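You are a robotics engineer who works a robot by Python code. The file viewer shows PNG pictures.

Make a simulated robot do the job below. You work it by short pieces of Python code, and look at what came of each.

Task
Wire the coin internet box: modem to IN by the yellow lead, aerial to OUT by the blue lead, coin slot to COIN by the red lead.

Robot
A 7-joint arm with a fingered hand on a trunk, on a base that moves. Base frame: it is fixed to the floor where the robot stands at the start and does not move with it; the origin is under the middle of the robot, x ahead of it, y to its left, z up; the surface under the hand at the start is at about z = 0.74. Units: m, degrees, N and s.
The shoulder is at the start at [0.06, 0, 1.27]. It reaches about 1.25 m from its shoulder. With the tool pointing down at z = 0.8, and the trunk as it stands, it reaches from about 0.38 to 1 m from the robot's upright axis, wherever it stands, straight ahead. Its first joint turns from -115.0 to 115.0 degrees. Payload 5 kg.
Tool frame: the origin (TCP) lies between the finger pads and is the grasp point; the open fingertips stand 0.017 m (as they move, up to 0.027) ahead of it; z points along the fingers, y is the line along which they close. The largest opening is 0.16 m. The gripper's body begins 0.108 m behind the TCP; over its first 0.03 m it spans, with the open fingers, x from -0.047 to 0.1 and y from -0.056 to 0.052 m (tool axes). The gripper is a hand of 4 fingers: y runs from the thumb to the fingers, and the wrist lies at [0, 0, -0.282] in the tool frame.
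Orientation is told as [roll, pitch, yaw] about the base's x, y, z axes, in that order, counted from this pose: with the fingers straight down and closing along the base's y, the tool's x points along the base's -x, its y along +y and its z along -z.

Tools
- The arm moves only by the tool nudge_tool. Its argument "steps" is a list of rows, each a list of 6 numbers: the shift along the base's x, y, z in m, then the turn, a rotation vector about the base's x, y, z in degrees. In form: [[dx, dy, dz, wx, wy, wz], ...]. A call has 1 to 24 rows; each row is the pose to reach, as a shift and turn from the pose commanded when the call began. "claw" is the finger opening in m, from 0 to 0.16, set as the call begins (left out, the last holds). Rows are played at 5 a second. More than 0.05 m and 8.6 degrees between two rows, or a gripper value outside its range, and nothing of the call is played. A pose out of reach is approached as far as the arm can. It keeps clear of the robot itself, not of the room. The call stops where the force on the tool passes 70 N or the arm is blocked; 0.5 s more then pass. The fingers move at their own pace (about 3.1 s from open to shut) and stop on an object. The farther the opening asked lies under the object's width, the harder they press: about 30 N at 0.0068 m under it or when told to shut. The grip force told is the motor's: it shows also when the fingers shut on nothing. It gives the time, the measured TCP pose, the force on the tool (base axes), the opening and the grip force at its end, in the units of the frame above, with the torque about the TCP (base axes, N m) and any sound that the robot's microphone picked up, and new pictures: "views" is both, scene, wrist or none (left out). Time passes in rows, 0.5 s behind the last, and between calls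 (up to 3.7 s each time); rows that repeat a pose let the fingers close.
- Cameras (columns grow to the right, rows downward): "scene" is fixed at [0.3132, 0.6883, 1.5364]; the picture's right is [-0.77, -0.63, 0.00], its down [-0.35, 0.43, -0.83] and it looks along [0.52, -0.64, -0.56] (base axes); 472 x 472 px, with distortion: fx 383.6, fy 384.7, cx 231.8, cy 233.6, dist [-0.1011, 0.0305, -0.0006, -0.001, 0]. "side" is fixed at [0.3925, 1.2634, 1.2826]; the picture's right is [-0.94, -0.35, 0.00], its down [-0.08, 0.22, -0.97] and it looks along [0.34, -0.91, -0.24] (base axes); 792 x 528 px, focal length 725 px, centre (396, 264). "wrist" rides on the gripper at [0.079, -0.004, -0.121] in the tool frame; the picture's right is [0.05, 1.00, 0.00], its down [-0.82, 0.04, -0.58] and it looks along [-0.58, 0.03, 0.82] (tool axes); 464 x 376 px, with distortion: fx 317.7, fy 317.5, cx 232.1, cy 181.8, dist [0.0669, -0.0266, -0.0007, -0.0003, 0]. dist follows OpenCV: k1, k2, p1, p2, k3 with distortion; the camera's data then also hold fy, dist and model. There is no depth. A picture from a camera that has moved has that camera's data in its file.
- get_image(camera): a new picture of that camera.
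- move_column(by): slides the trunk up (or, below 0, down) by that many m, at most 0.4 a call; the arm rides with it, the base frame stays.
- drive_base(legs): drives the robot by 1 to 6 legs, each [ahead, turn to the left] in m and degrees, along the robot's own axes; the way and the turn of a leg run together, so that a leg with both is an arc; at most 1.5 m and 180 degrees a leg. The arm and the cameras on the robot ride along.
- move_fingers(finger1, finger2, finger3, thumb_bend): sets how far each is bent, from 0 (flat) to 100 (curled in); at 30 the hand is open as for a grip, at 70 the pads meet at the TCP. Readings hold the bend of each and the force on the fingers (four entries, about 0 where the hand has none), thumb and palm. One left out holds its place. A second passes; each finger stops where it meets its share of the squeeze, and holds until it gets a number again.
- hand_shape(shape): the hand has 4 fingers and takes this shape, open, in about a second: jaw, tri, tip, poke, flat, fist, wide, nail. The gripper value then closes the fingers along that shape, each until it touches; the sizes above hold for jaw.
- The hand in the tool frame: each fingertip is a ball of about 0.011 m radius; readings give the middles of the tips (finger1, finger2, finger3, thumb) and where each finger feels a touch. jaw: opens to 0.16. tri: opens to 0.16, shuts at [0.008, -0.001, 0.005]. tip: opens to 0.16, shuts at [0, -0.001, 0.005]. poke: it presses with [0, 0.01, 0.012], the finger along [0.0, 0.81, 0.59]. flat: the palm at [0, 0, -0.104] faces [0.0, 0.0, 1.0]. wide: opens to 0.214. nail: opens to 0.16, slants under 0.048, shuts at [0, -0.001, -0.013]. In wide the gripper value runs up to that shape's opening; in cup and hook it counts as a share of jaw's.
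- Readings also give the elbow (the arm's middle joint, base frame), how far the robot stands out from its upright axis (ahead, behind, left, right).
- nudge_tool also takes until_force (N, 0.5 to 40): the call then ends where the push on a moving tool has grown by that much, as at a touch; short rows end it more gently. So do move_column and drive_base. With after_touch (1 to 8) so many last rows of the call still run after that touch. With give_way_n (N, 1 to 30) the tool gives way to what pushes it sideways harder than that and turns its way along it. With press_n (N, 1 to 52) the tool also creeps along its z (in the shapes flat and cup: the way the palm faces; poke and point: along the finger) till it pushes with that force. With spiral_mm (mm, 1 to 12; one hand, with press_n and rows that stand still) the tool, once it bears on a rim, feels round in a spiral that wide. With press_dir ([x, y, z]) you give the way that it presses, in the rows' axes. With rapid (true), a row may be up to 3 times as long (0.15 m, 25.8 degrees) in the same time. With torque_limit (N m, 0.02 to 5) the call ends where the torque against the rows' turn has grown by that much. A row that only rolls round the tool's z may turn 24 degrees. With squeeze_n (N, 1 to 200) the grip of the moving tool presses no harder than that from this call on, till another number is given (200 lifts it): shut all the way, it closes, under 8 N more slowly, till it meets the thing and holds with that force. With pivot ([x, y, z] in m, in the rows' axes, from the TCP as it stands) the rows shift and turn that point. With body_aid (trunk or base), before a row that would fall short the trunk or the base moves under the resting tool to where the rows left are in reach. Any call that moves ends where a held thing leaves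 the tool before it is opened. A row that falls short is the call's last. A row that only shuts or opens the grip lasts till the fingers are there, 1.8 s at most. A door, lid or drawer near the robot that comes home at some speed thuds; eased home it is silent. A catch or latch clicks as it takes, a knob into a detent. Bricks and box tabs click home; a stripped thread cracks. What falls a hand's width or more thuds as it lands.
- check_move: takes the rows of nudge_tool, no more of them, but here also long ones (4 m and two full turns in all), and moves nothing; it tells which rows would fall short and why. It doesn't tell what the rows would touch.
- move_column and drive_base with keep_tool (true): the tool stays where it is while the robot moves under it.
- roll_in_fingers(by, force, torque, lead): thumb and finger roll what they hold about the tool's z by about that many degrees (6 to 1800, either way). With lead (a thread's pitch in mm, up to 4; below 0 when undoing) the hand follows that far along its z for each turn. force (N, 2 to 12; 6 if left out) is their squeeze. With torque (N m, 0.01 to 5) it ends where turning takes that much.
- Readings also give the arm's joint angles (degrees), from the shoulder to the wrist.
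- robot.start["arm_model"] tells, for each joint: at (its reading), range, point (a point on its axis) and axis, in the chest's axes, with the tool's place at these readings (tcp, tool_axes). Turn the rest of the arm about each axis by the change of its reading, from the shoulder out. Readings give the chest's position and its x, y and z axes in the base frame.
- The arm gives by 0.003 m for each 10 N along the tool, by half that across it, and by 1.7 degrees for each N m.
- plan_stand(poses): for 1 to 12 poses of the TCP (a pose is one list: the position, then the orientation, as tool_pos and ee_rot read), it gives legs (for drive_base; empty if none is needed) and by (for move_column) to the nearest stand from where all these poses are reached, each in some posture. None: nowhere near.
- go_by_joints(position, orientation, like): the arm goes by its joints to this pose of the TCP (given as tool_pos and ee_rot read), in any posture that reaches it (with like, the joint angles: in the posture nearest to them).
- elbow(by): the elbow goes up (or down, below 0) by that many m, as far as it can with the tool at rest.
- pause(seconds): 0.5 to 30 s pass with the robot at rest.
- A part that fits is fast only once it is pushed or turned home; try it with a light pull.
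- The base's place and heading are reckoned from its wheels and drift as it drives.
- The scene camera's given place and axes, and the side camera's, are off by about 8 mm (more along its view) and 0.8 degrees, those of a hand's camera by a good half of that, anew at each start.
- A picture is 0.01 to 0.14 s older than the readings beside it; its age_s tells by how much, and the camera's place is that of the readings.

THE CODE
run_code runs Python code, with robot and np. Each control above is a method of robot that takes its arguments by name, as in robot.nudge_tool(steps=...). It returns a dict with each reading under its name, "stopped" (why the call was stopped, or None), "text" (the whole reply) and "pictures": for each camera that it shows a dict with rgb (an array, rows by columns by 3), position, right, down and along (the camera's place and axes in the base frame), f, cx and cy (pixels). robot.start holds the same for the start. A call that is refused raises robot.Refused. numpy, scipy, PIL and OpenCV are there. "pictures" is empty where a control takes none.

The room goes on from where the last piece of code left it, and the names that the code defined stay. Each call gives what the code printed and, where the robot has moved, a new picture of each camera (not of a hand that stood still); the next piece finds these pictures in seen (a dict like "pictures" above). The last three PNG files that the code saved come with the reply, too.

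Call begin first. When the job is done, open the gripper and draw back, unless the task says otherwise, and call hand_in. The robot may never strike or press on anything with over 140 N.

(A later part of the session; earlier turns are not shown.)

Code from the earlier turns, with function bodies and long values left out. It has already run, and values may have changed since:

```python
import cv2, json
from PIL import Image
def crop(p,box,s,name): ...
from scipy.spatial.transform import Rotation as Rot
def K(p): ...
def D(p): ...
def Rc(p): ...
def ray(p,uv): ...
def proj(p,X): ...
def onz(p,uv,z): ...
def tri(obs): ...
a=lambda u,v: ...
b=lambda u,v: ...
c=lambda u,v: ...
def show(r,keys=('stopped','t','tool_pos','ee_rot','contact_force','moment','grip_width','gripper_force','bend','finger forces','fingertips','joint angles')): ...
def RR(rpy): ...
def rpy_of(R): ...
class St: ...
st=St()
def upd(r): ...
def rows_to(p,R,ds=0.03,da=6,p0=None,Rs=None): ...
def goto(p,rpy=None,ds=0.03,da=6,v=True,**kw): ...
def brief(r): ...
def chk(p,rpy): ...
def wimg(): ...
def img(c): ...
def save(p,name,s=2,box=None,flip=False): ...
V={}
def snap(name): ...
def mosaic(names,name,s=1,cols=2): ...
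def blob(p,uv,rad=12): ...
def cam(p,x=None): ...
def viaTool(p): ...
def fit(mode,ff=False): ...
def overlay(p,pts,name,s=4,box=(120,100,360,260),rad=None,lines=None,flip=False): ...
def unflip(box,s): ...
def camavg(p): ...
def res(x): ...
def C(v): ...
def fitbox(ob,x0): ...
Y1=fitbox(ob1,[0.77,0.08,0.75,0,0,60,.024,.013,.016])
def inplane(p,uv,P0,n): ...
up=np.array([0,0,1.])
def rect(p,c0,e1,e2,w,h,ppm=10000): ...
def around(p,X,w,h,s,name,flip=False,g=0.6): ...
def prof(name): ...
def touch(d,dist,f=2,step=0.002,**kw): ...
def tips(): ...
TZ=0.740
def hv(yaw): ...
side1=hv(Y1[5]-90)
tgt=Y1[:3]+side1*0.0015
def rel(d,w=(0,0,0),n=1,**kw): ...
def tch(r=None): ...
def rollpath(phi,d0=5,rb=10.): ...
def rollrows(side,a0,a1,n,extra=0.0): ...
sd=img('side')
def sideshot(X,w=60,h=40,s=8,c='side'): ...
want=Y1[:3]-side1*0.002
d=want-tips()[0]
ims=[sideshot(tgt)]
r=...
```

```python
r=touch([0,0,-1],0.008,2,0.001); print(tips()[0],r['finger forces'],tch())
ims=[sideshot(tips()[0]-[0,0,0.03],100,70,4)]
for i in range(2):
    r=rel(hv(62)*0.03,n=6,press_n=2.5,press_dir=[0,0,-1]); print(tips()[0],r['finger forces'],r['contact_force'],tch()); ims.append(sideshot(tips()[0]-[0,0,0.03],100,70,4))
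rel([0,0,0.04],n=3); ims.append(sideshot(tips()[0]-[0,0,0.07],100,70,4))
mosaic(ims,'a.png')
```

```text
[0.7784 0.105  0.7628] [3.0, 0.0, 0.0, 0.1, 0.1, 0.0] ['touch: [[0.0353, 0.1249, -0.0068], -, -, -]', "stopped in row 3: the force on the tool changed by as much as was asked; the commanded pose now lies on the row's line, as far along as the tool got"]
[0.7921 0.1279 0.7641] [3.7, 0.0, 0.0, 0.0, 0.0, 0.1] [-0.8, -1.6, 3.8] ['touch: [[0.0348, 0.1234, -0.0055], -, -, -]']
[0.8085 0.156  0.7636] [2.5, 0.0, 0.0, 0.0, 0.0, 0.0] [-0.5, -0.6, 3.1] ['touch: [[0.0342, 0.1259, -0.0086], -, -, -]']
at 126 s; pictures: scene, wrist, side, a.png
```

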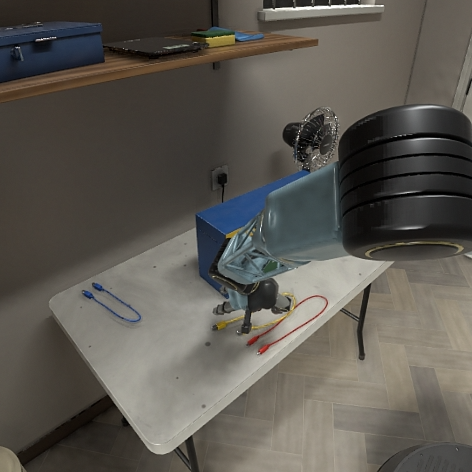

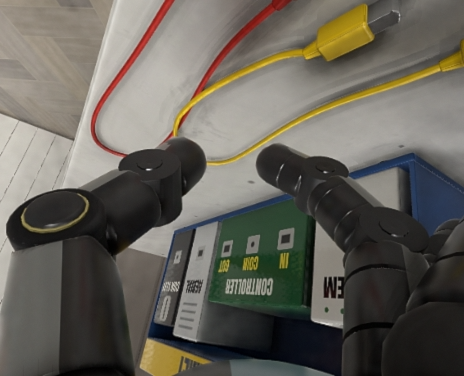

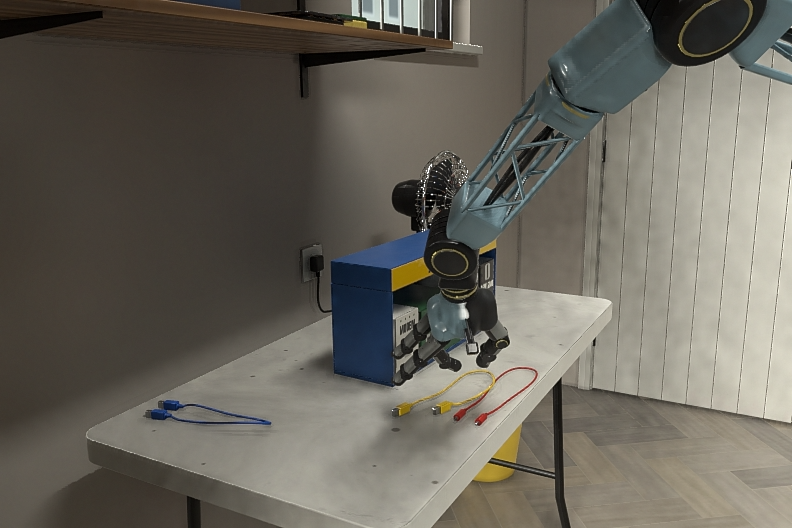

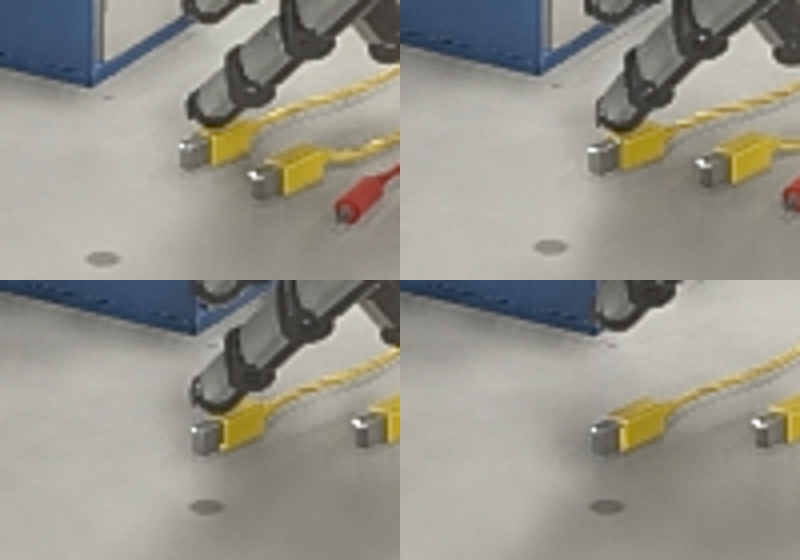

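```python
from scipy.optimize import minimize
BODY=np.array([[x,y,z] for x in(-.0125,.0125) for y in(-.006,.006) for z in(-.007,.007)])   # y: thin way, z: wide way
METAL=np.array([[x,y,z] for x in(.0125,.0245) for y in(-.004,.004) for z in(-.00585,.00585)])
def cyl(x0,r0,x1,r1,n=16): a=np.linspace(0,2*np.pi,n,endpoint=False); return np.vstack([np.c_[np.full(n,x),r*np.cos(a),r*np.sin(a)] for x,r in((x0,r0),(x1,r1))])
RELIEF=cyl(-.0125,.0047,-.0235,.0032)
EDG=[(0,1),(0,2),(0,4),(1,3),(1,5),(2,3),(2,6),(3,7),(4,5),(4,6),(5,7),(6,7)]
def colmap(rgb,col):
    f=rgb.astype(float)+6; R_,G_,B_=f[...,0],f[...,1],f[...,2]
    m={'y':((R_+G_)/2-B_)/((R_+G_)/2+B_)/0.55,'b':(B_-R_)/(B_+R_)/0.45,'r':(R_-G_)/(R_+G_)/0.5}[col]
    return np.clip((m-0.1)/0.8,0,1)
def sil(c,pos,R,parts,box,ss=6):
    im=np.zeros(((box[3]-box[1])*ss,(box[2]-box[0])*ss),np.uint8)
    for P_ in parts:
        uv=(proj(c,pos+P_@R.T)-box[:2]+.5)*ss-.5
        cv2.fillConvexPoly(im,cv2.convexHull((uv*16).astype(np.int32)),255,cv2.LINE_8,4)
    return cv2.GaussianBlur(cv2.resize(im.astype(np.float32)/255,(box[2]-box[0],box[3]-box[1]),interpolation=cv2.INTER_AREA),(0,0),0.8)
def plugdraw(c,pos,R,name,s=8,w=110,h=100,extra=None,parts=None):
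    u,v=proj(c,pos)[0]; box=(int(max(0,u-w/2)),int(max(0,v-h/2)),int(u+w/2),int(v+h/2)); L=[]
    for P_,col in (parts or ((BODY,(255,0,255)),(METAL,(0,255,255)))):
        uv=proj(c,pos+P_@R.T)
        if len(P_)==8: L+=[(uv[i],uv[j],col) for i,j in EDG]
        else:
            hh=cv2.convexHull(uv.astype(np.float32))[:,0]; L+=[(hh[i],hh[(i+1)%len(hh)],col) for i in range(len(hh))]
    overlay(c,[],name,s,box,lines=L+(extra or []),flip=True)
def eul(r,p,y): return Rot.from_euler('xyz',[r,p,y],degrees=True).as_matrix()
def fit_table(c,col,xy,yaw,roll=0,zc=None,parts=None,free_roll=False):
    parts=parts or [BODY,RELIEF]; M=colmap(c['rgb'],col)
    def pose(x):
        rl=x[3] if free_roll else roll
        z=zc if zc else TZ+0.007*abs(np.cos(np.radians(rl)))+0.006*abs(np.sin(np.radians(rl)))
        return np.array([x[0]/1000,x[1]/1000,z]),eul(rl,0,x[2])
    x=np.array([xy[0]*1000,xy[1]*1000,yaw]+([roll] if free_roll else []),float)
    for blur in (5,2,0):
        u,v=proj(c,pose(x)[0])[0]; box=np.array([max(0,u-55),max(0,v-55),min(c['rgb'].shape[1],u+55),min(c['rgb'].shape[0],v+55)]).astype(int)
        m=M[box[1]:box[3],box[0]:box[2]].astype(np.float32); g=(lambda a:cv2.GaussianBlur(a,(0,0),blur)) if blur else (lambda a:a)
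        mm=g(m); f=lambda x:((g(sil(c,*pose(x),parts,box))-mm)**2).sum()
        o=minimize(f,x,method='Nelder-Mead',options=dict(initial_simplex=np.vstack([x,x+np.diag([3,3,6,15][:len(x)])*(1+blur)/3]),xatol=0.03,fatol=0.02)); x=o.x
    return (*pose(x),x,o.fun)
goto([0.76,0.13,0.88],[0,-10,0],v=False)
upd(robot.hand_shape(shape='nail'))
goto([0.80,0.14,0.80],[0,0,62],claw=0.035); upd(robot.nudge_tool(steps=[[0]*6]*6)); p=snap('q1')
pos,R,x,e=fit_table(C(p),'y',[0.808,0.158],62); print(pos,x,e); plugdraw(C(p),pos,R,'a.png')
```

```text
stopped: None | t: 132.4 | tool_pos: [0.8017, 0.14, 0.7997] | ee_rot: [0.3, 0.1, 62.3] | contact_force: [0.2, -0.3, -0.3] | grip_width: 0.0408 | gripper_force: 0.1 | joint angles: [-2.4, 65.6, 12.7, 82.4, -20.7, 34.7, -127.2] | elbow: [0.532, 0.0332, 1.4359]
[0.8029 0.1511 0.747 ] [802.9299 151.1065  66.3837] 127.15906524658203
at 134 s; pictures: scene, wrist, side, a.png
```

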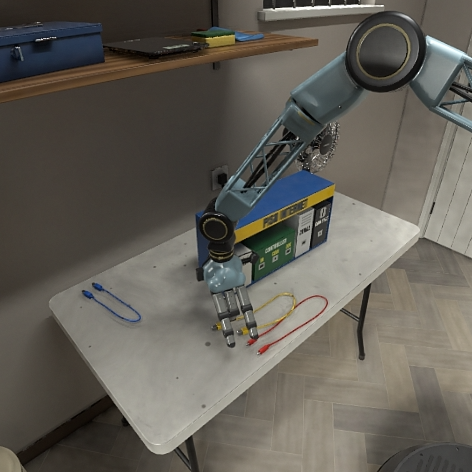

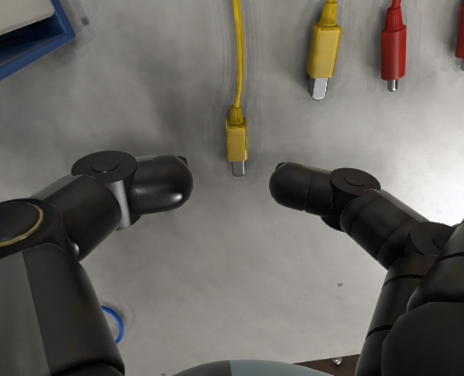

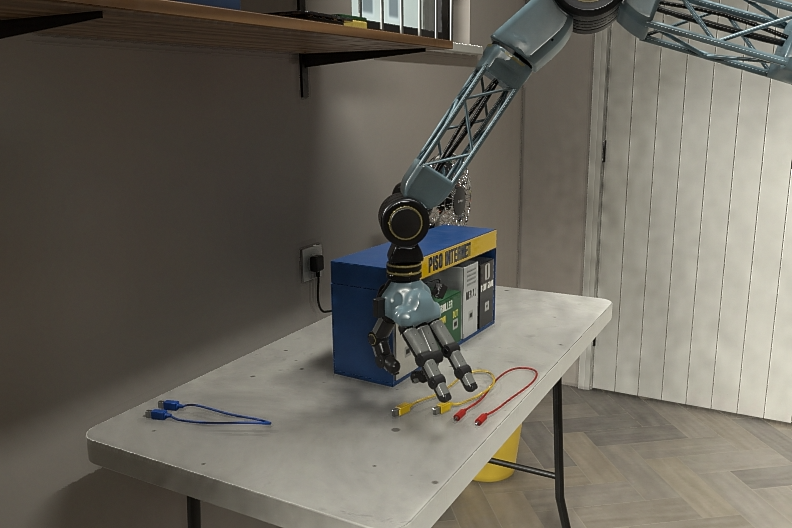

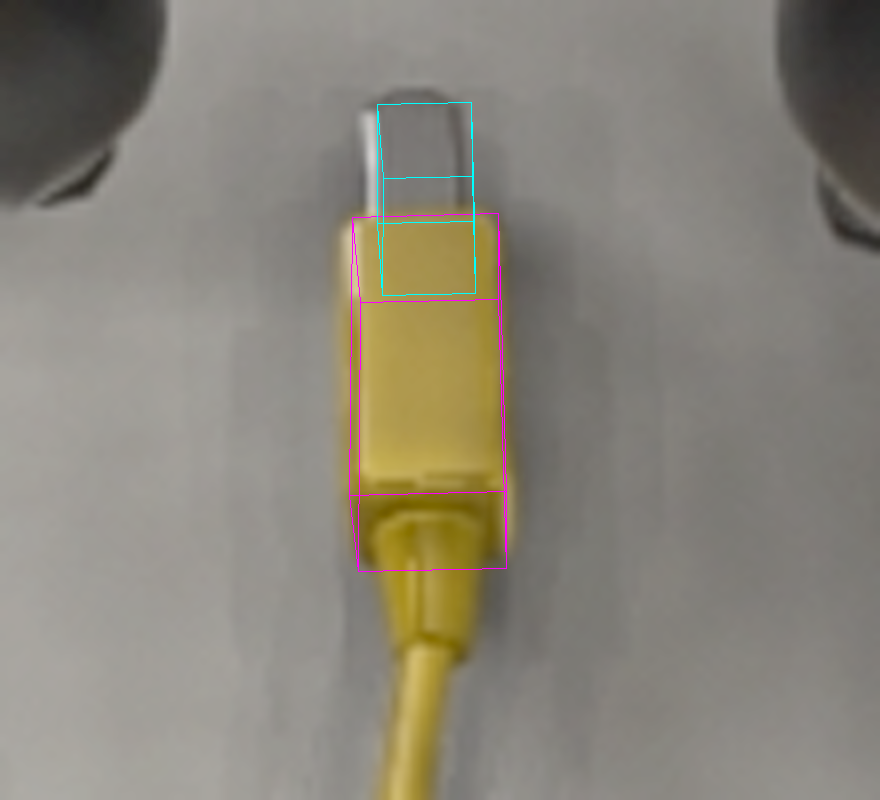

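```python
c1=C('p1')
for nm,uv in {'r2rear':(611/2,72/2),'r2front':(690/2,86/2),'r2tip':(715/2,91/2),'r1rear':(576/2,199/2),'r1front':(648/2,212/2),'r1tip':(671/2,216/2)}.items(): print(nm,onz(c1,uv,TZ+0.006))
y1p=pos.copy(); y1yaw=67.0
Rg=RR([0,0,y1yaw]); PINCH_N=np.array([0,-0.001,-0.013])
g=y1p-hv(y1yaw)*0.004; tcp=g-Rg@PINCH_N; tcp[2]=TZ
print(tcp+np.array(st.r['fingertips'])@Rg.T)
save(V['p1'],'a.png',8,(265,10,375,125),flip=True)
```

```text
r2rear [0.663  0.1352 0.746 ]
r2front [0.666  0.1609 0.746 ]
r2tip [0.6671 0.1692 0.746 ]
r1rear [0.7023 0.1295 0.746 ]
r1front [0.7057 0.1551 0.746 ]
r1tip [0.7068 0.1633 0.746 ]
[[0.675  0.1688 0.7544]
 [0.7747 0.1588 0.7522]
 [0.6978 0.2238 0.7547]
 [0.8286 0.135  0.7542]]
at 134 s; pictures: a.png
```

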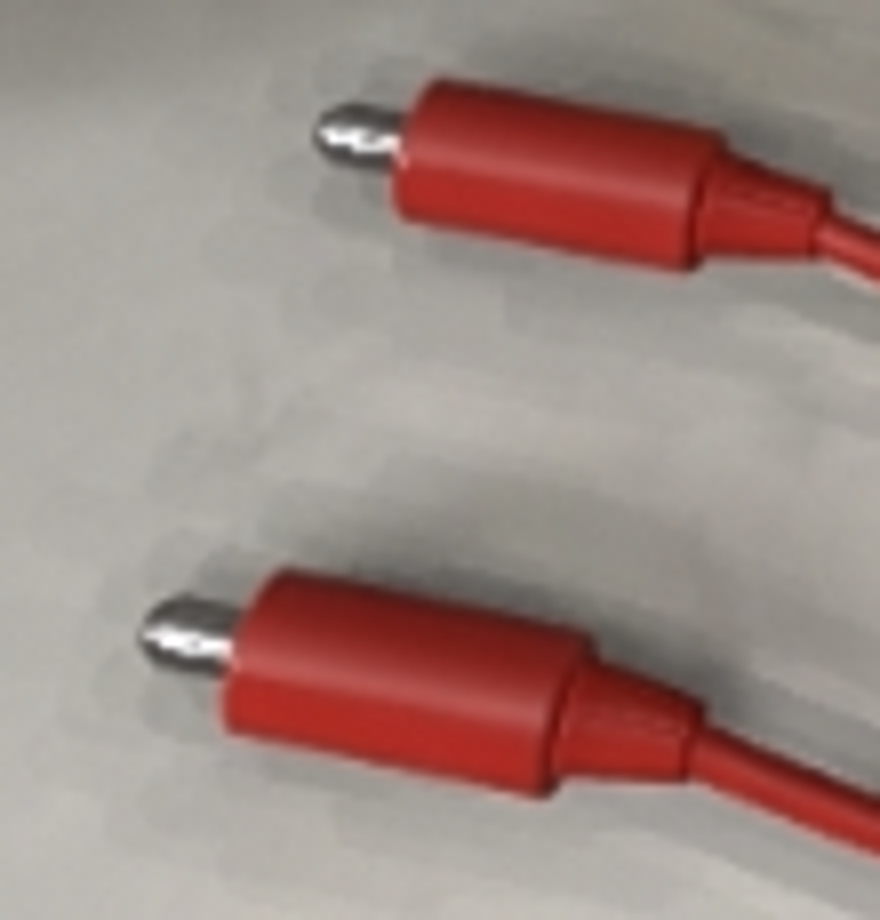

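```python
goto(st.p+[-0.03,0.03,0.07],v=False)
upd(robot.hand_shape(shape='tip'))
goto([0.72,0.20,0.87],[0,0,-20],v=False)
goto([0.72,0.19,0.85],[0,0,-113],v=False)
F2=np.array([0,0.0903,0.0065]); side=hv(67-90)
tgt=y1p+side*0.003; tgt[2]=TZ+0.024
goto(tgt+[0,0,0.015]-RR([0,0,-113])@F2,[0,0,-113]); p=snap('q2'); print(tips())
pos,R,x,e=fit_table(C(p),'y',y1p[:2],67); print(pos,x,e); plugdraw(C(p),pos,R,'a.png')
```

```text
stopped: None | t: 144.6 | tool_pos: [0.7237, 0.1845, 0.7881] | ee_rot: [0.0, -0.3, -113.0] | contact_force: [-0.1, 0.1, 0.0] | grip_width: 0.1602 | gripper_force: 0.0 | joint angles: [-31.8, 64.6, -22.4, 93.9, 42.3, 30.4, 6.6] | elbow: [0.4659, 0.233, 1.4505]
[[0.8506 0.1636 0.7992]
 [0.8079 0.1494 0.7795]
 [0.8267 0.1084 0.8002]
 [0.6393 0.221  0.7811]]
[0.803 0.151 0.747] [803.0195 150.9588  68.2138] 237.85659790039062
at 145 s; pictures: scene, wrist, side, a.png
```

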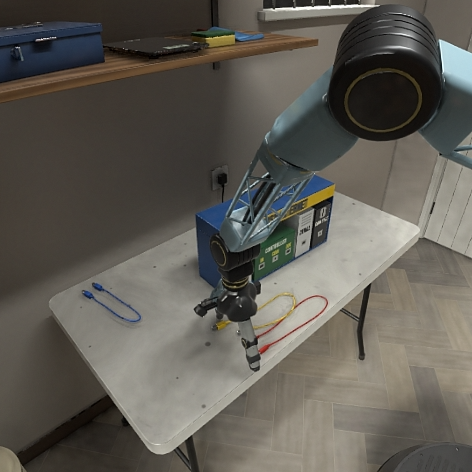

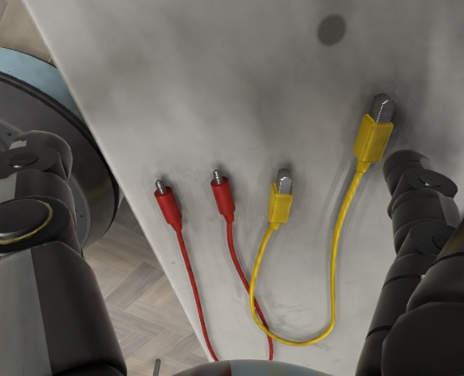

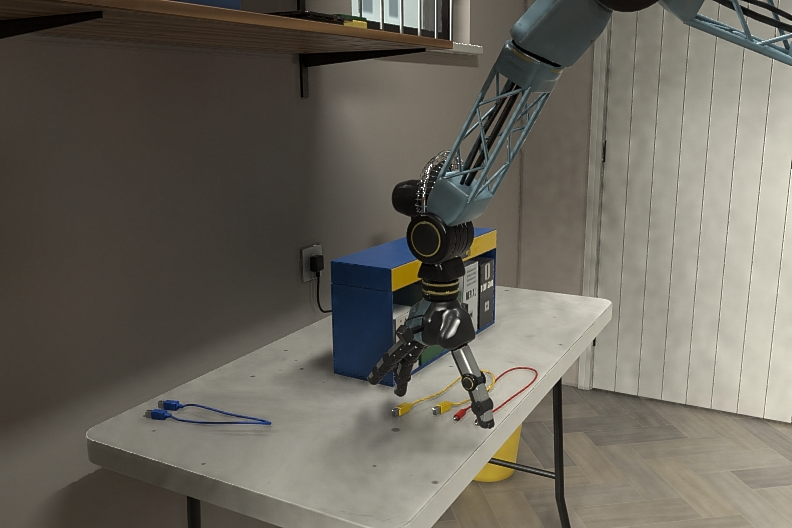

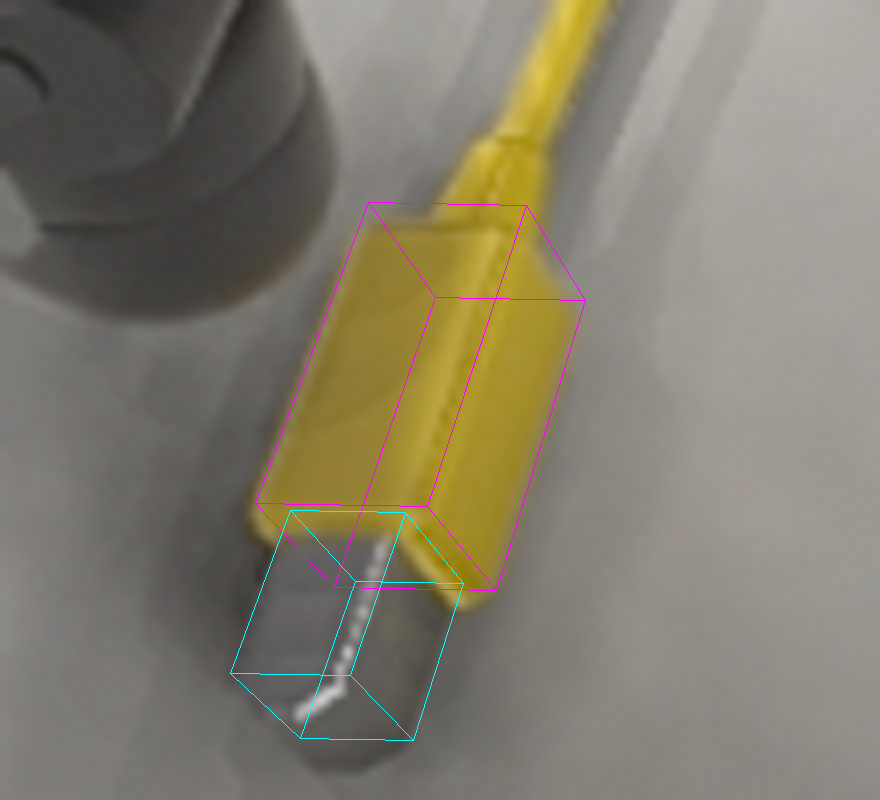

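```python
rel(-side*0.002+[0,0,-0.008])
r=touch([0,0,-1],0.014,3,0.001); print(tips()[1],(tips()[1]-y1p)@side,r['finger forces'],tch())
def wshot(box=(320,90,450,210),s=3):
    p=wimg(); im=Image.fromarray((255*(p['rgb']/255.)**0.7).astype(np.uint8)).crop(box); return np.array(im.resize((im.width*s,im.height*s),Image.BICUBIC))
ims=[wshot()]
for i in range(5):
    r=rel(side*0.003,n=2); print(tips()[1],(tips()[1]-y1p)@side,r['finger forces'],r['contact_force'],tch()); ims.append(wshot())
    if r['finger forces'][1]<0.5: break
mosaic(ims,'a.png',1,3)
```

```text
[0.8067 0.1488 0.7649] 0.0043445987519726195 [0.1, 1.1, 0.0, 0.0, 0.0, 0.1] ['touch: [-, [0.0, 0.0911, 0.0152], -, -]', "stopped in row 12: the force on the tool changed by as much as was asked; the commanded pose now lies on the row's line, as far along as the tool got"]
[0.8073 0.1499 0.7655] 0.0044625146242709135 [0.1, 1.8, 0.0, 0.0, 0.0, 0.1] [-0.1, 0.2, 1.8] ['touch: [-, [0.0007, 0.0889, 0.0156], -, -]']
[0.8115 0.1485 0.7637] 0.00892200316821008 [0.0, 2.9, 0.1, 0.0, 0.0, 0.0] [0.0, 0.0, 2.5] ['touch: [-, [-0.0001, 0.0887, 0.0137], -, -]']
[0.8139 0.1473 0.7639] 0.011589861045406862 [0.0, 1.7, 0.1, 0.1, 0.1, 0.0] [-0.7, 1.0, 2.3] ['touch: [-, [0.0006, 0.0857, 0.0137], -, -]']
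[0.8169 0.1453 0.7637] 0.015132837862742735 [0.1, 1.4, 0.0, 0.0, 0.0, 0.0] [-1.0, 0.4, 2.2] ['touch: [-, [-0.0005, 0.0848, 0.0138], -, -]']
[0.8187 0.1451 0.7633] 0.016854211962773966 [0.1, 1.5, 0.0, 0.0, 0.1, 0.0] [0.7, -0.6, 2.0] ['touch: [-, [0.0005, 0.0847, 0.0137], -, -]']
at 153 s; pictures: scene, wrist, side, a.png
```

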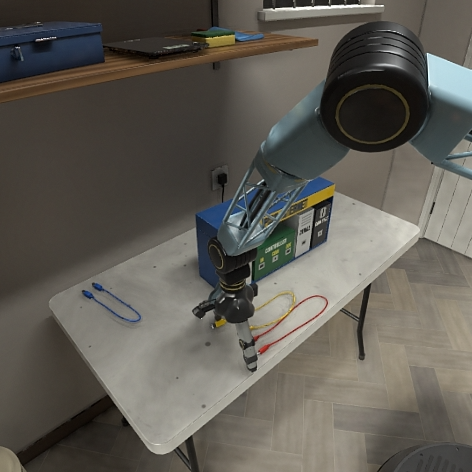

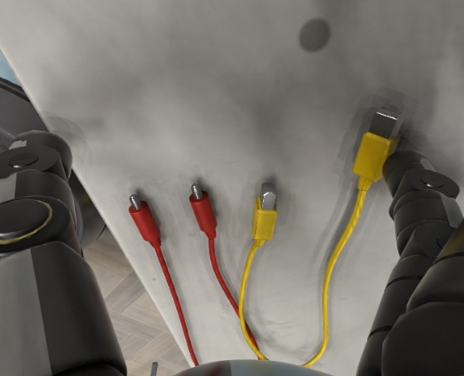

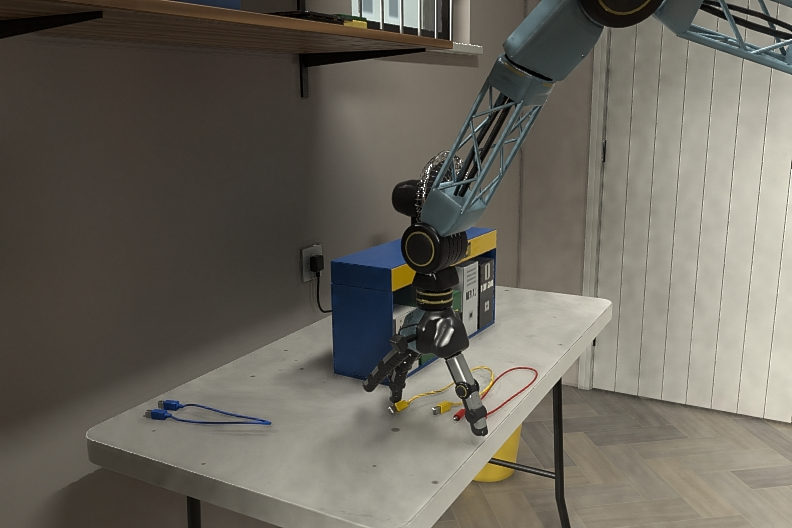

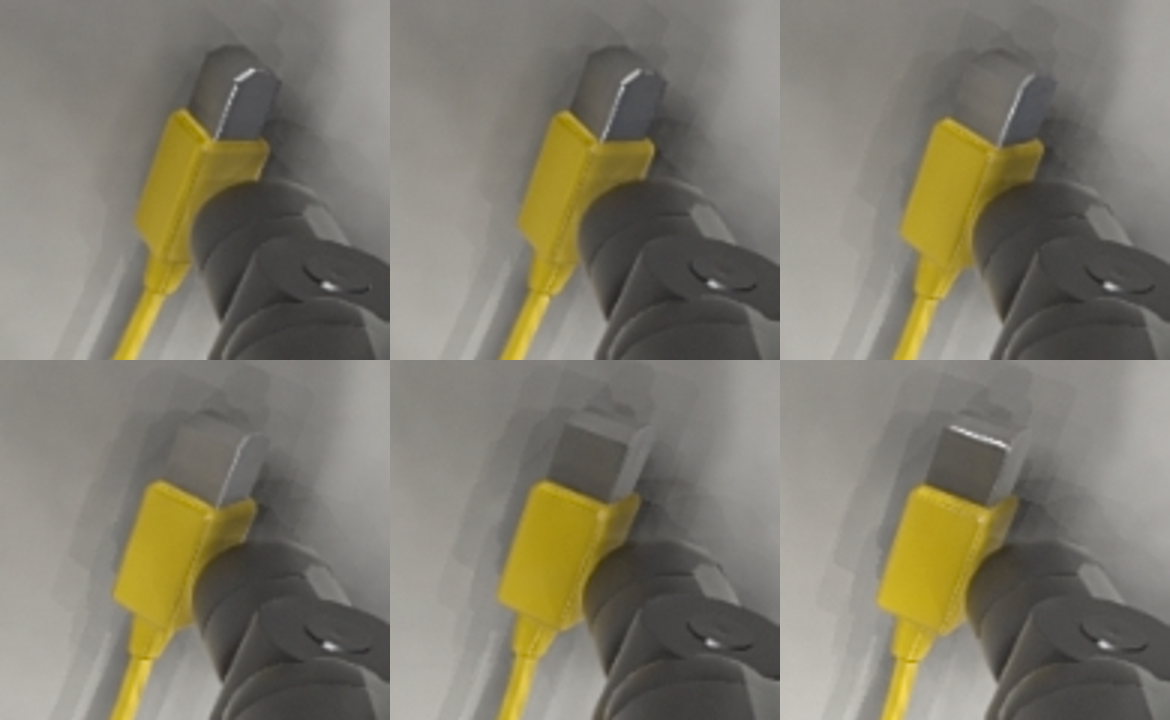

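```python
ims=[]
for dy,dz in [(2.5,-0.7),(2,-0.8),(2,-1),(2,-1.3),(1.5,-1.4),(1.5,-1.4)]:
    r=rel(side*dy/1000+up*dz/1000,n=2); print(tips()[1],(tips()[1]-y1p)@side,r['finger forces'],r['contact_force'],tch()); ims.append(wshot())
    if r['finger forces'][1]<0.3: break
mosaic(ims,'a.png',1,3)
```

```text
[0.8218 0.1455 0.7609] 0.019569881933396663 [0.0, 0.8, 0.0, 0.1, 0.0, 0.0] [0.9, 0.3, 0.6] ['touch: [-, [-0.0009, 0.083, 0.0113], -, -]']
[0.8235 0.1426 0.7591] 0.022280744558342967 [0.0, 0.5, 0.1, 0.1, 0.0, 0.0] [-0.1, -0.1, -0.3] ['touch: [-, [0.0001, 0.082, 0.0135], -, -]']
[0.8251 0.1421 0.7591] 0.023962078489441974 [0.0, 0.1, 0.0, 0.1, 0.1, 0.0] [-0.3, 0.6, -0.8] []
at 156 s; pictures: scene, wrist, side, a.png
```

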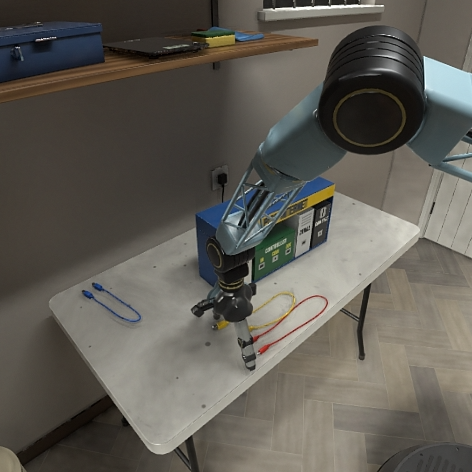

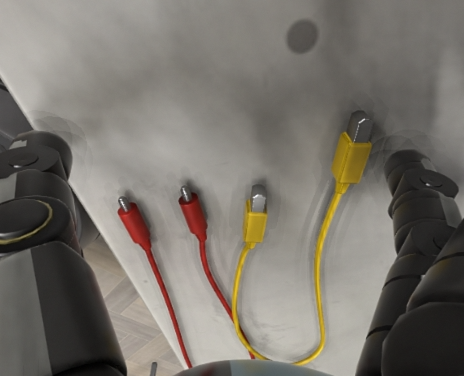

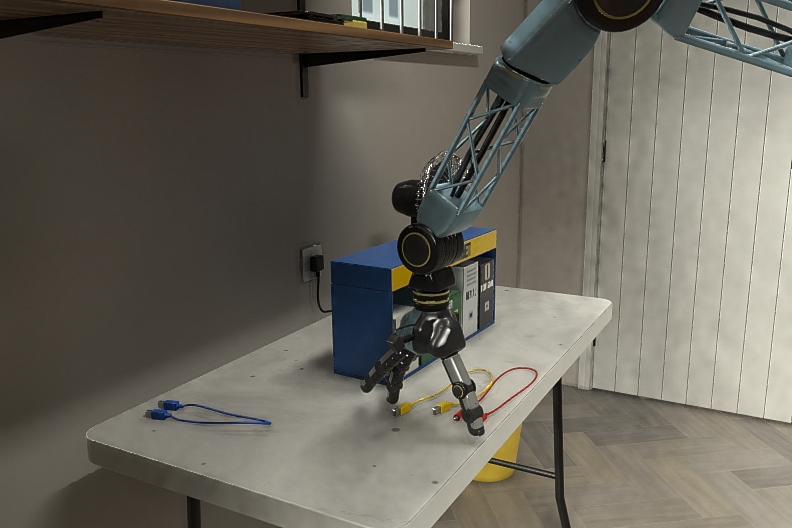

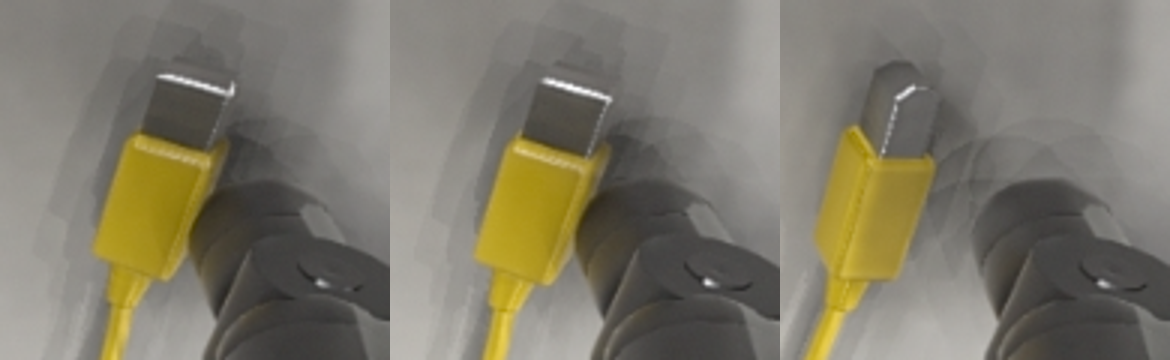

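```python
rel([0,0,0.08],n=3)
goto([0.72,0.20,0.86],[0,0,-20],v=False)
goto([0.79,0.16,0.85],[0,0,62],v=False)
upd(robot.hand_shape(shape='nail')); upd(robot.nudge_tool(steps=[[0]*6]*12,claw=0.028))
goto([0.802,0.148,0.775],[0,0,63]); p=snap('q3')
pos,R,x,e=fit_table(C(p),'y',y1p[:2],67); print(pos,x,e); plugdraw(C(p),pos,R,'a.png'); print(tips())
```

```text
stopped: None | t: 170.4 | tool_pos: [0.8012, 0.1476, 0.7752] | ee_rot: [0.4, 0.2, 63.0] | contact_force: [0.4, 1.1, 0.1] | grip_width: 0.0293 | gripper_force: 0.0 | joint angles: [-2.9, 68.2, 12.9, 80.8, -21.6, 33.9, -126.8] | elbow: [0.5376, 0.0348, 1.421]
[0.8027 0.1479 0.747 ] [802.7018 147.8983  66.1513] 121.76019287109375
[[0.6779 0.1772 0.7908]
 [0.7806 0.1589 0.7875]
 [0.7056 0.2306 0.7913]
 [0.8258 0.1354 0.7888]]
at 171 s; pictures: scene, wrist, side, a.png
```

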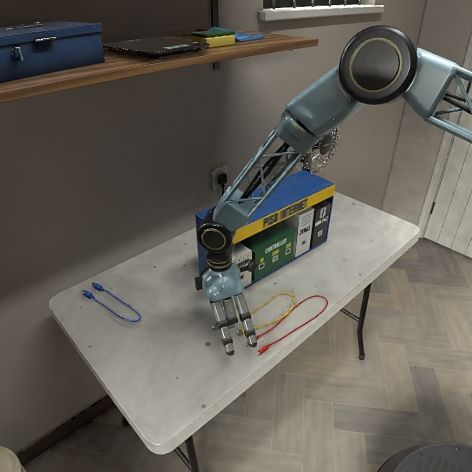

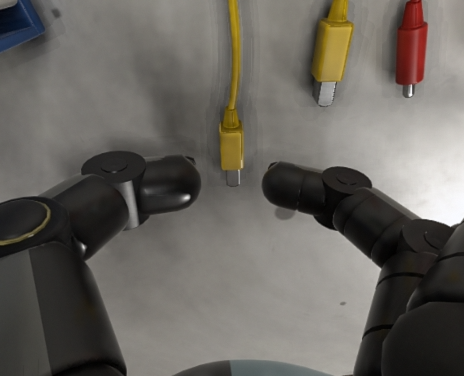

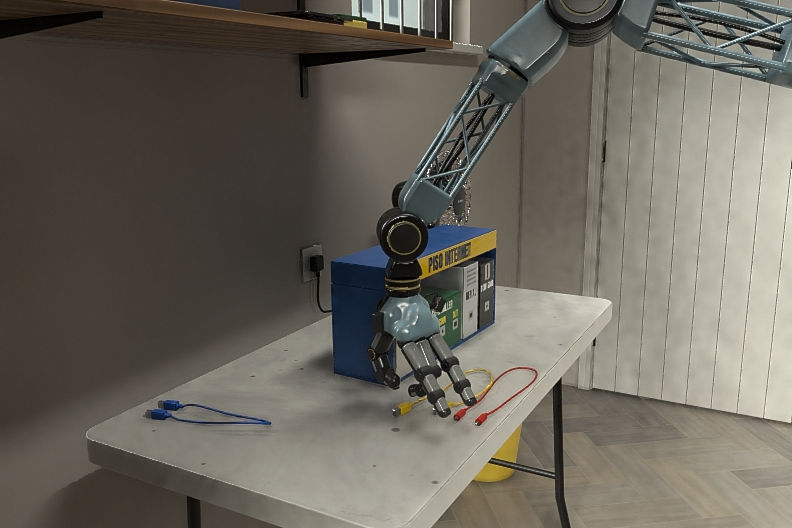

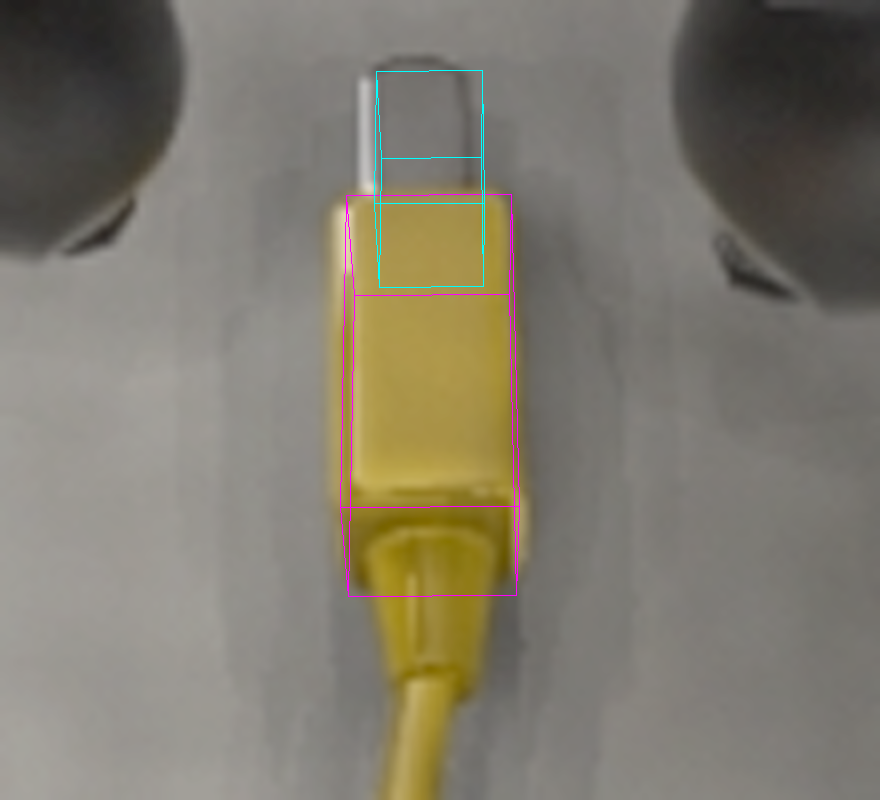

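```python
y1p=pos.copy(); y1yaw=66.5
Rg=RR([0,0,64]); g=y1p-hv(y1yaw)*0.004; tcp=g-Rg@PINCH_N; tcp[2]=TZ+0.012
goto(tcp,Rg)
r=touch([0,0,-1],0.016,2.5,0.001); show(r); print(tch()); print(tips())
WB=(165,120,305,240); ims=[wshot(WB)]
r=upd(robot.nudge_tool(steps=[[0]*6]*6,claw=0.0,squeeze_n=5,press_n=3)); show(r); print(tch()); print(tips()); ims.append(wshot(WB))
r=rel([0,0,0.024],n=4); show(r); print(tch()); ims.append(wshot(WB))
mosaic(ims,'a.png',1,3); sd=img('side'); around(sd,st.p-[0,0,0.03],120,80,8,'b.png')
```

```text
stopped: None | t: 171.5 | tool_pos: [0.8014, 0.1452, 0.753] | ee_rot: [0.1, -0.2, 63.8] | contact_force: [-0.3, -0.2, -0.4] | grip_width: 0.0293 | gripper_force: 0.0 | joint angles: [-2.7, 70.3, 12.8, 79.9, -22.4, 32.3, -127.6] | elbow: [0.5409, 0.0324, 1.4033]
stopped: stopped in row 16: the force on the tool changed by as much as was asked; the commanded pose now lies on the row's line, as far along as the tool got | t: 175.1 | tool_pos: [0.8016, 0.1457, 0.7389] | ee_rot: [0.1, -0.2, 63.8] | contact_force: [0.3, -1.2, 0.9] | moment: [-0.02, -0.03, -0.01] | grip_width: 0.0293 | gripper_force: 0.1 | bend: [1.0, 68.0, 2.0, 54.0] | finger forces: [0.1, 0.4, 0.1, 0.1, 0.6, 0.1] | fingertips: [[0.0297, 0.1237, -0.0144], [-0.0006, 0.0239, -0.0119], [-0.0304, 0.1233, -0.0152], [-0.0002, -0.027, -0.0136]] | joint angles: [-2.9, 71.6, 12.6, 79.1, -22.7, 31.7, -127.3]
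['touch: [-, [0.0051, 0.0177, -0.0007], -, [-0.0004, -0.0275, -0.0009]]', "stopped in row 16: the force on the tool changed by as much as was asked; the commanded pose now lies on the row's line, as far along as the tool got"]
[[0.6775 0.1736 0.7534]
 [0.7804 0.1567 0.7508]
 [0.7044 0.2274 0.7544]
 [0.8259 0.1339 0.7525]]
stopped: None | t: 177.0 | tool_pos: [0.7981, 0.1464, 0.7391] | ee_rot: [1.0, -0.3, 64.4] | contact_force: [-3.2, 1.5, 4.2] | moment: [0.25, 0.53, -0.01] | grip_width: 0.0094 | gripper_force: 5.1 | bend: [8.0, 73.0, 9.0, 57.0] | finger forces: [2.6, 3.7, 2.7, 0.0, 3.7, 0.0] | fingertips: [[0.0305, 0.1174, -0.0082], [-0.0002, 0.0123, -0.0123], [-0.0298, 0.116, -0.0081], [0.0002, -0.02, -0.0149]] | joint angles: [-2.4, 71.8, 13.3, 78.8, -22.6, 32.6, -128.3]
['mean force: [-0.92, 0.42, 3.13]', 'touch: [[0.03, 0.1169, 0.0005], [0.0, 0.0036, -0.0121], [-0.0301, 0.1159, 0.0011], [0.0008, -0.0089, -0.014]]']
[[0.6792 0.1695 0.7492]
 [0.7873 0.1517 0.7516]
 [0.7065 0.2233 0.7494]
 [0.8162 0.1374 0.7536]]
stopped: None | t: 178.3 | tool_pos: [0.7995, 0.1467, 0.7615] | ee_rot: [0.0, -0.2, 64.2] | contact_force: [-0.1, -0.1, -0.1] | moment: [-0.02, -0.01, 0.0] | grip_width: 0.0085 | gripper_force: 5.3 | bend: [20.0, 73.0, 23.0, 57.0] | finger forces: [0.0, 4.3, 0.1, 0.0, 4.3, 0.0] | fingertips: [[0.03, 0.103, 0.0016], [-0.0002, 0.0123, -0.0123], [-0.0294, 0.1, 0.002], [-0.0008, -0.0187, -0.0155]] | joint angles: [-2.6, 69.3, 13.1, 80.8, -22.9, 32.3, -127.4]
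['touch: [-, [0.0002, 0.0043, -0.0118], -, [-0.0004, -0.0092, -0.014]]']
at 178 s; pictures: scene, wrist, side, a.png, b.png
```

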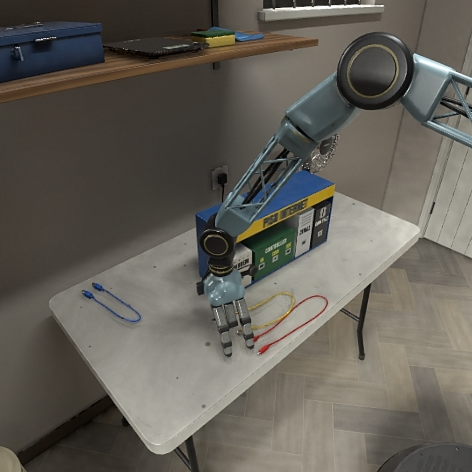

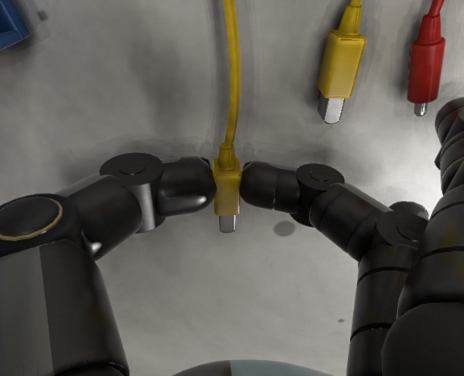

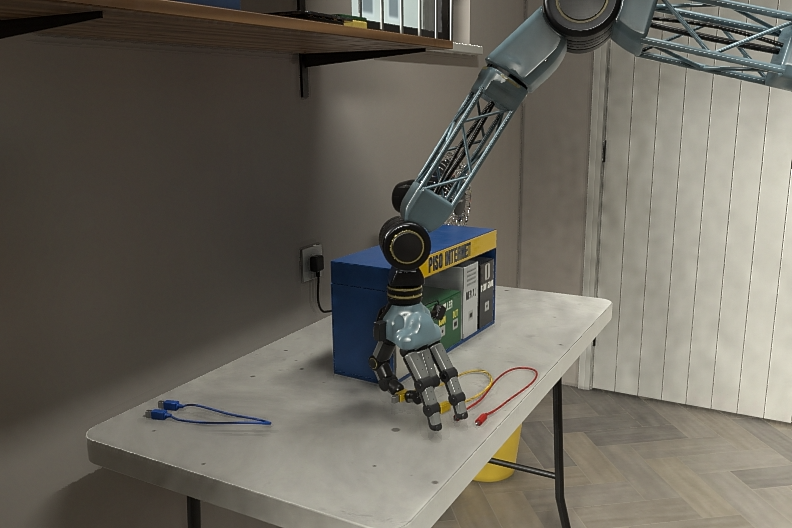

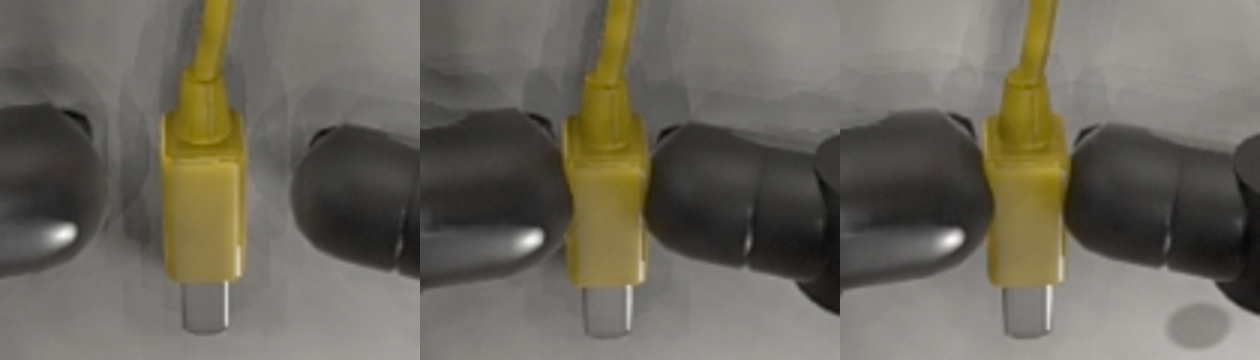

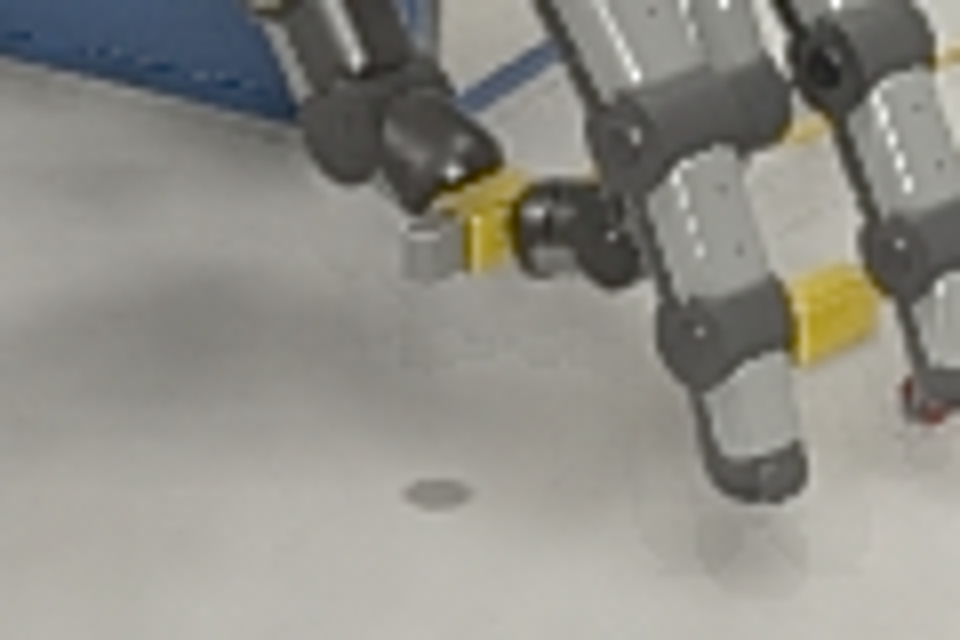

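```python
r=rel([0,0,0.04],n=4); show(r); print(tch()); ims=[wshot(WB)]
for i in range(2):
    r=upd(robot.pause(seconds=3)); show(r); print(tch()); ims.append(wshot(WB))
mosaic(ims,'a.png',1,3); sd=img('side'); around(sd,st.p-[0,0,0.03],160,120,6,'b.png')
```

```text
stopped: None | t: 179.6 | tool_pos: [0.8009, 0.1451, 0.8001] | ee_rot: [0.0, -0.2, 64.2] | contact_force: [-0.1, 0.4, -0.5] | moment: [0.0, -0.03, 0.01] | grip_width: 0.0085 | gripper_force: 4.9 | bend: [22.0, 73.0, 23.0, 57.0] | finger forces: [0.0, 4.2, 0.1, 0.0, 4.3, 0.0] | fingertips: [[0.0296, 0.1015, 0.0015], [-0.0002, 0.0123, -0.0123], [-0.0294, 0.1, 0.002], [-0.0008, -0.0187, -0.0155]] | joint angles: [-1.8, 65.6, 14.1, 82.9, -22.7, 34.1, -127.5]
['touch: [-, [-0.0003, 0.0038, -0.0121], -, [0.0001, -0.0087, -0.0142]]']
stopped: None | t: 182.8 | tool_pos: [0.8007, 0.1451, 0.7999] | ee_rot: [0.0, -0.2, 64.2] | contact_force: [0.1, -0.4, 0.5] | moment: [0.0, 0.02, 0.01] | grip_width: 0.0085 | gripper_force: 5.2 | bend: [23.0, 74.0, 23.0, 57.0] | finger forces: [0.0, 4.3, 0.1, 0.1, 4.3, 0.1] | fingertips: [[0.0302, 0.0996, 0.002], [-0.0005, 0.0115, -0.0117], [-0.0294, 0.1, 0.002], [0.0002, -0.0205, -0.014]] | joint angles: [-1.8, 65.7, 14.1, 82.8, -22.7, 34.1, -127.6]
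['mean force: [0.02, 0.19, -0.24]', 'touch: [-, [0.0, 0.0042, -0.0127], -, [0.0006, -0.0091, -0.0142]]']
stopped: None | t: 185.8 | tool_pos: [0.8007, 0.1451, 0.7999] | ee_rot: [0.0, -0.2, 64.2] | contact_force: [0.1, 0.3, 0.1] | moment: [-0.02, -0.02, 0.01] | grip_width: 0.0085 | gripper_force: 4.9 | bend: [23.0, 74.0, 23.0, 57.0] | finger forces: [0.0, 4.3, 0.0, 0.0, 4.4, 0.1] | fingertips: [[0.0302, 0.0996, 0.002], [-0.0005, 0.0115, -0.0117], [-0.0294, 0.1, 0.002], [0.0002, -0.0205, -0.014]] | joint angles: [-1.8, 65.6, 14.1, 82.8, -22.7, 34.1, -127.6]
['mean force: [0.01, -0.18, -0.09]', 'touch: [-, [-0.0003, 0.0039, -0.0123], -, [0.0, -0.0092, -0.0142]]']
at 186 s; pictures: scene, wrist, side, a.png, b.png
```

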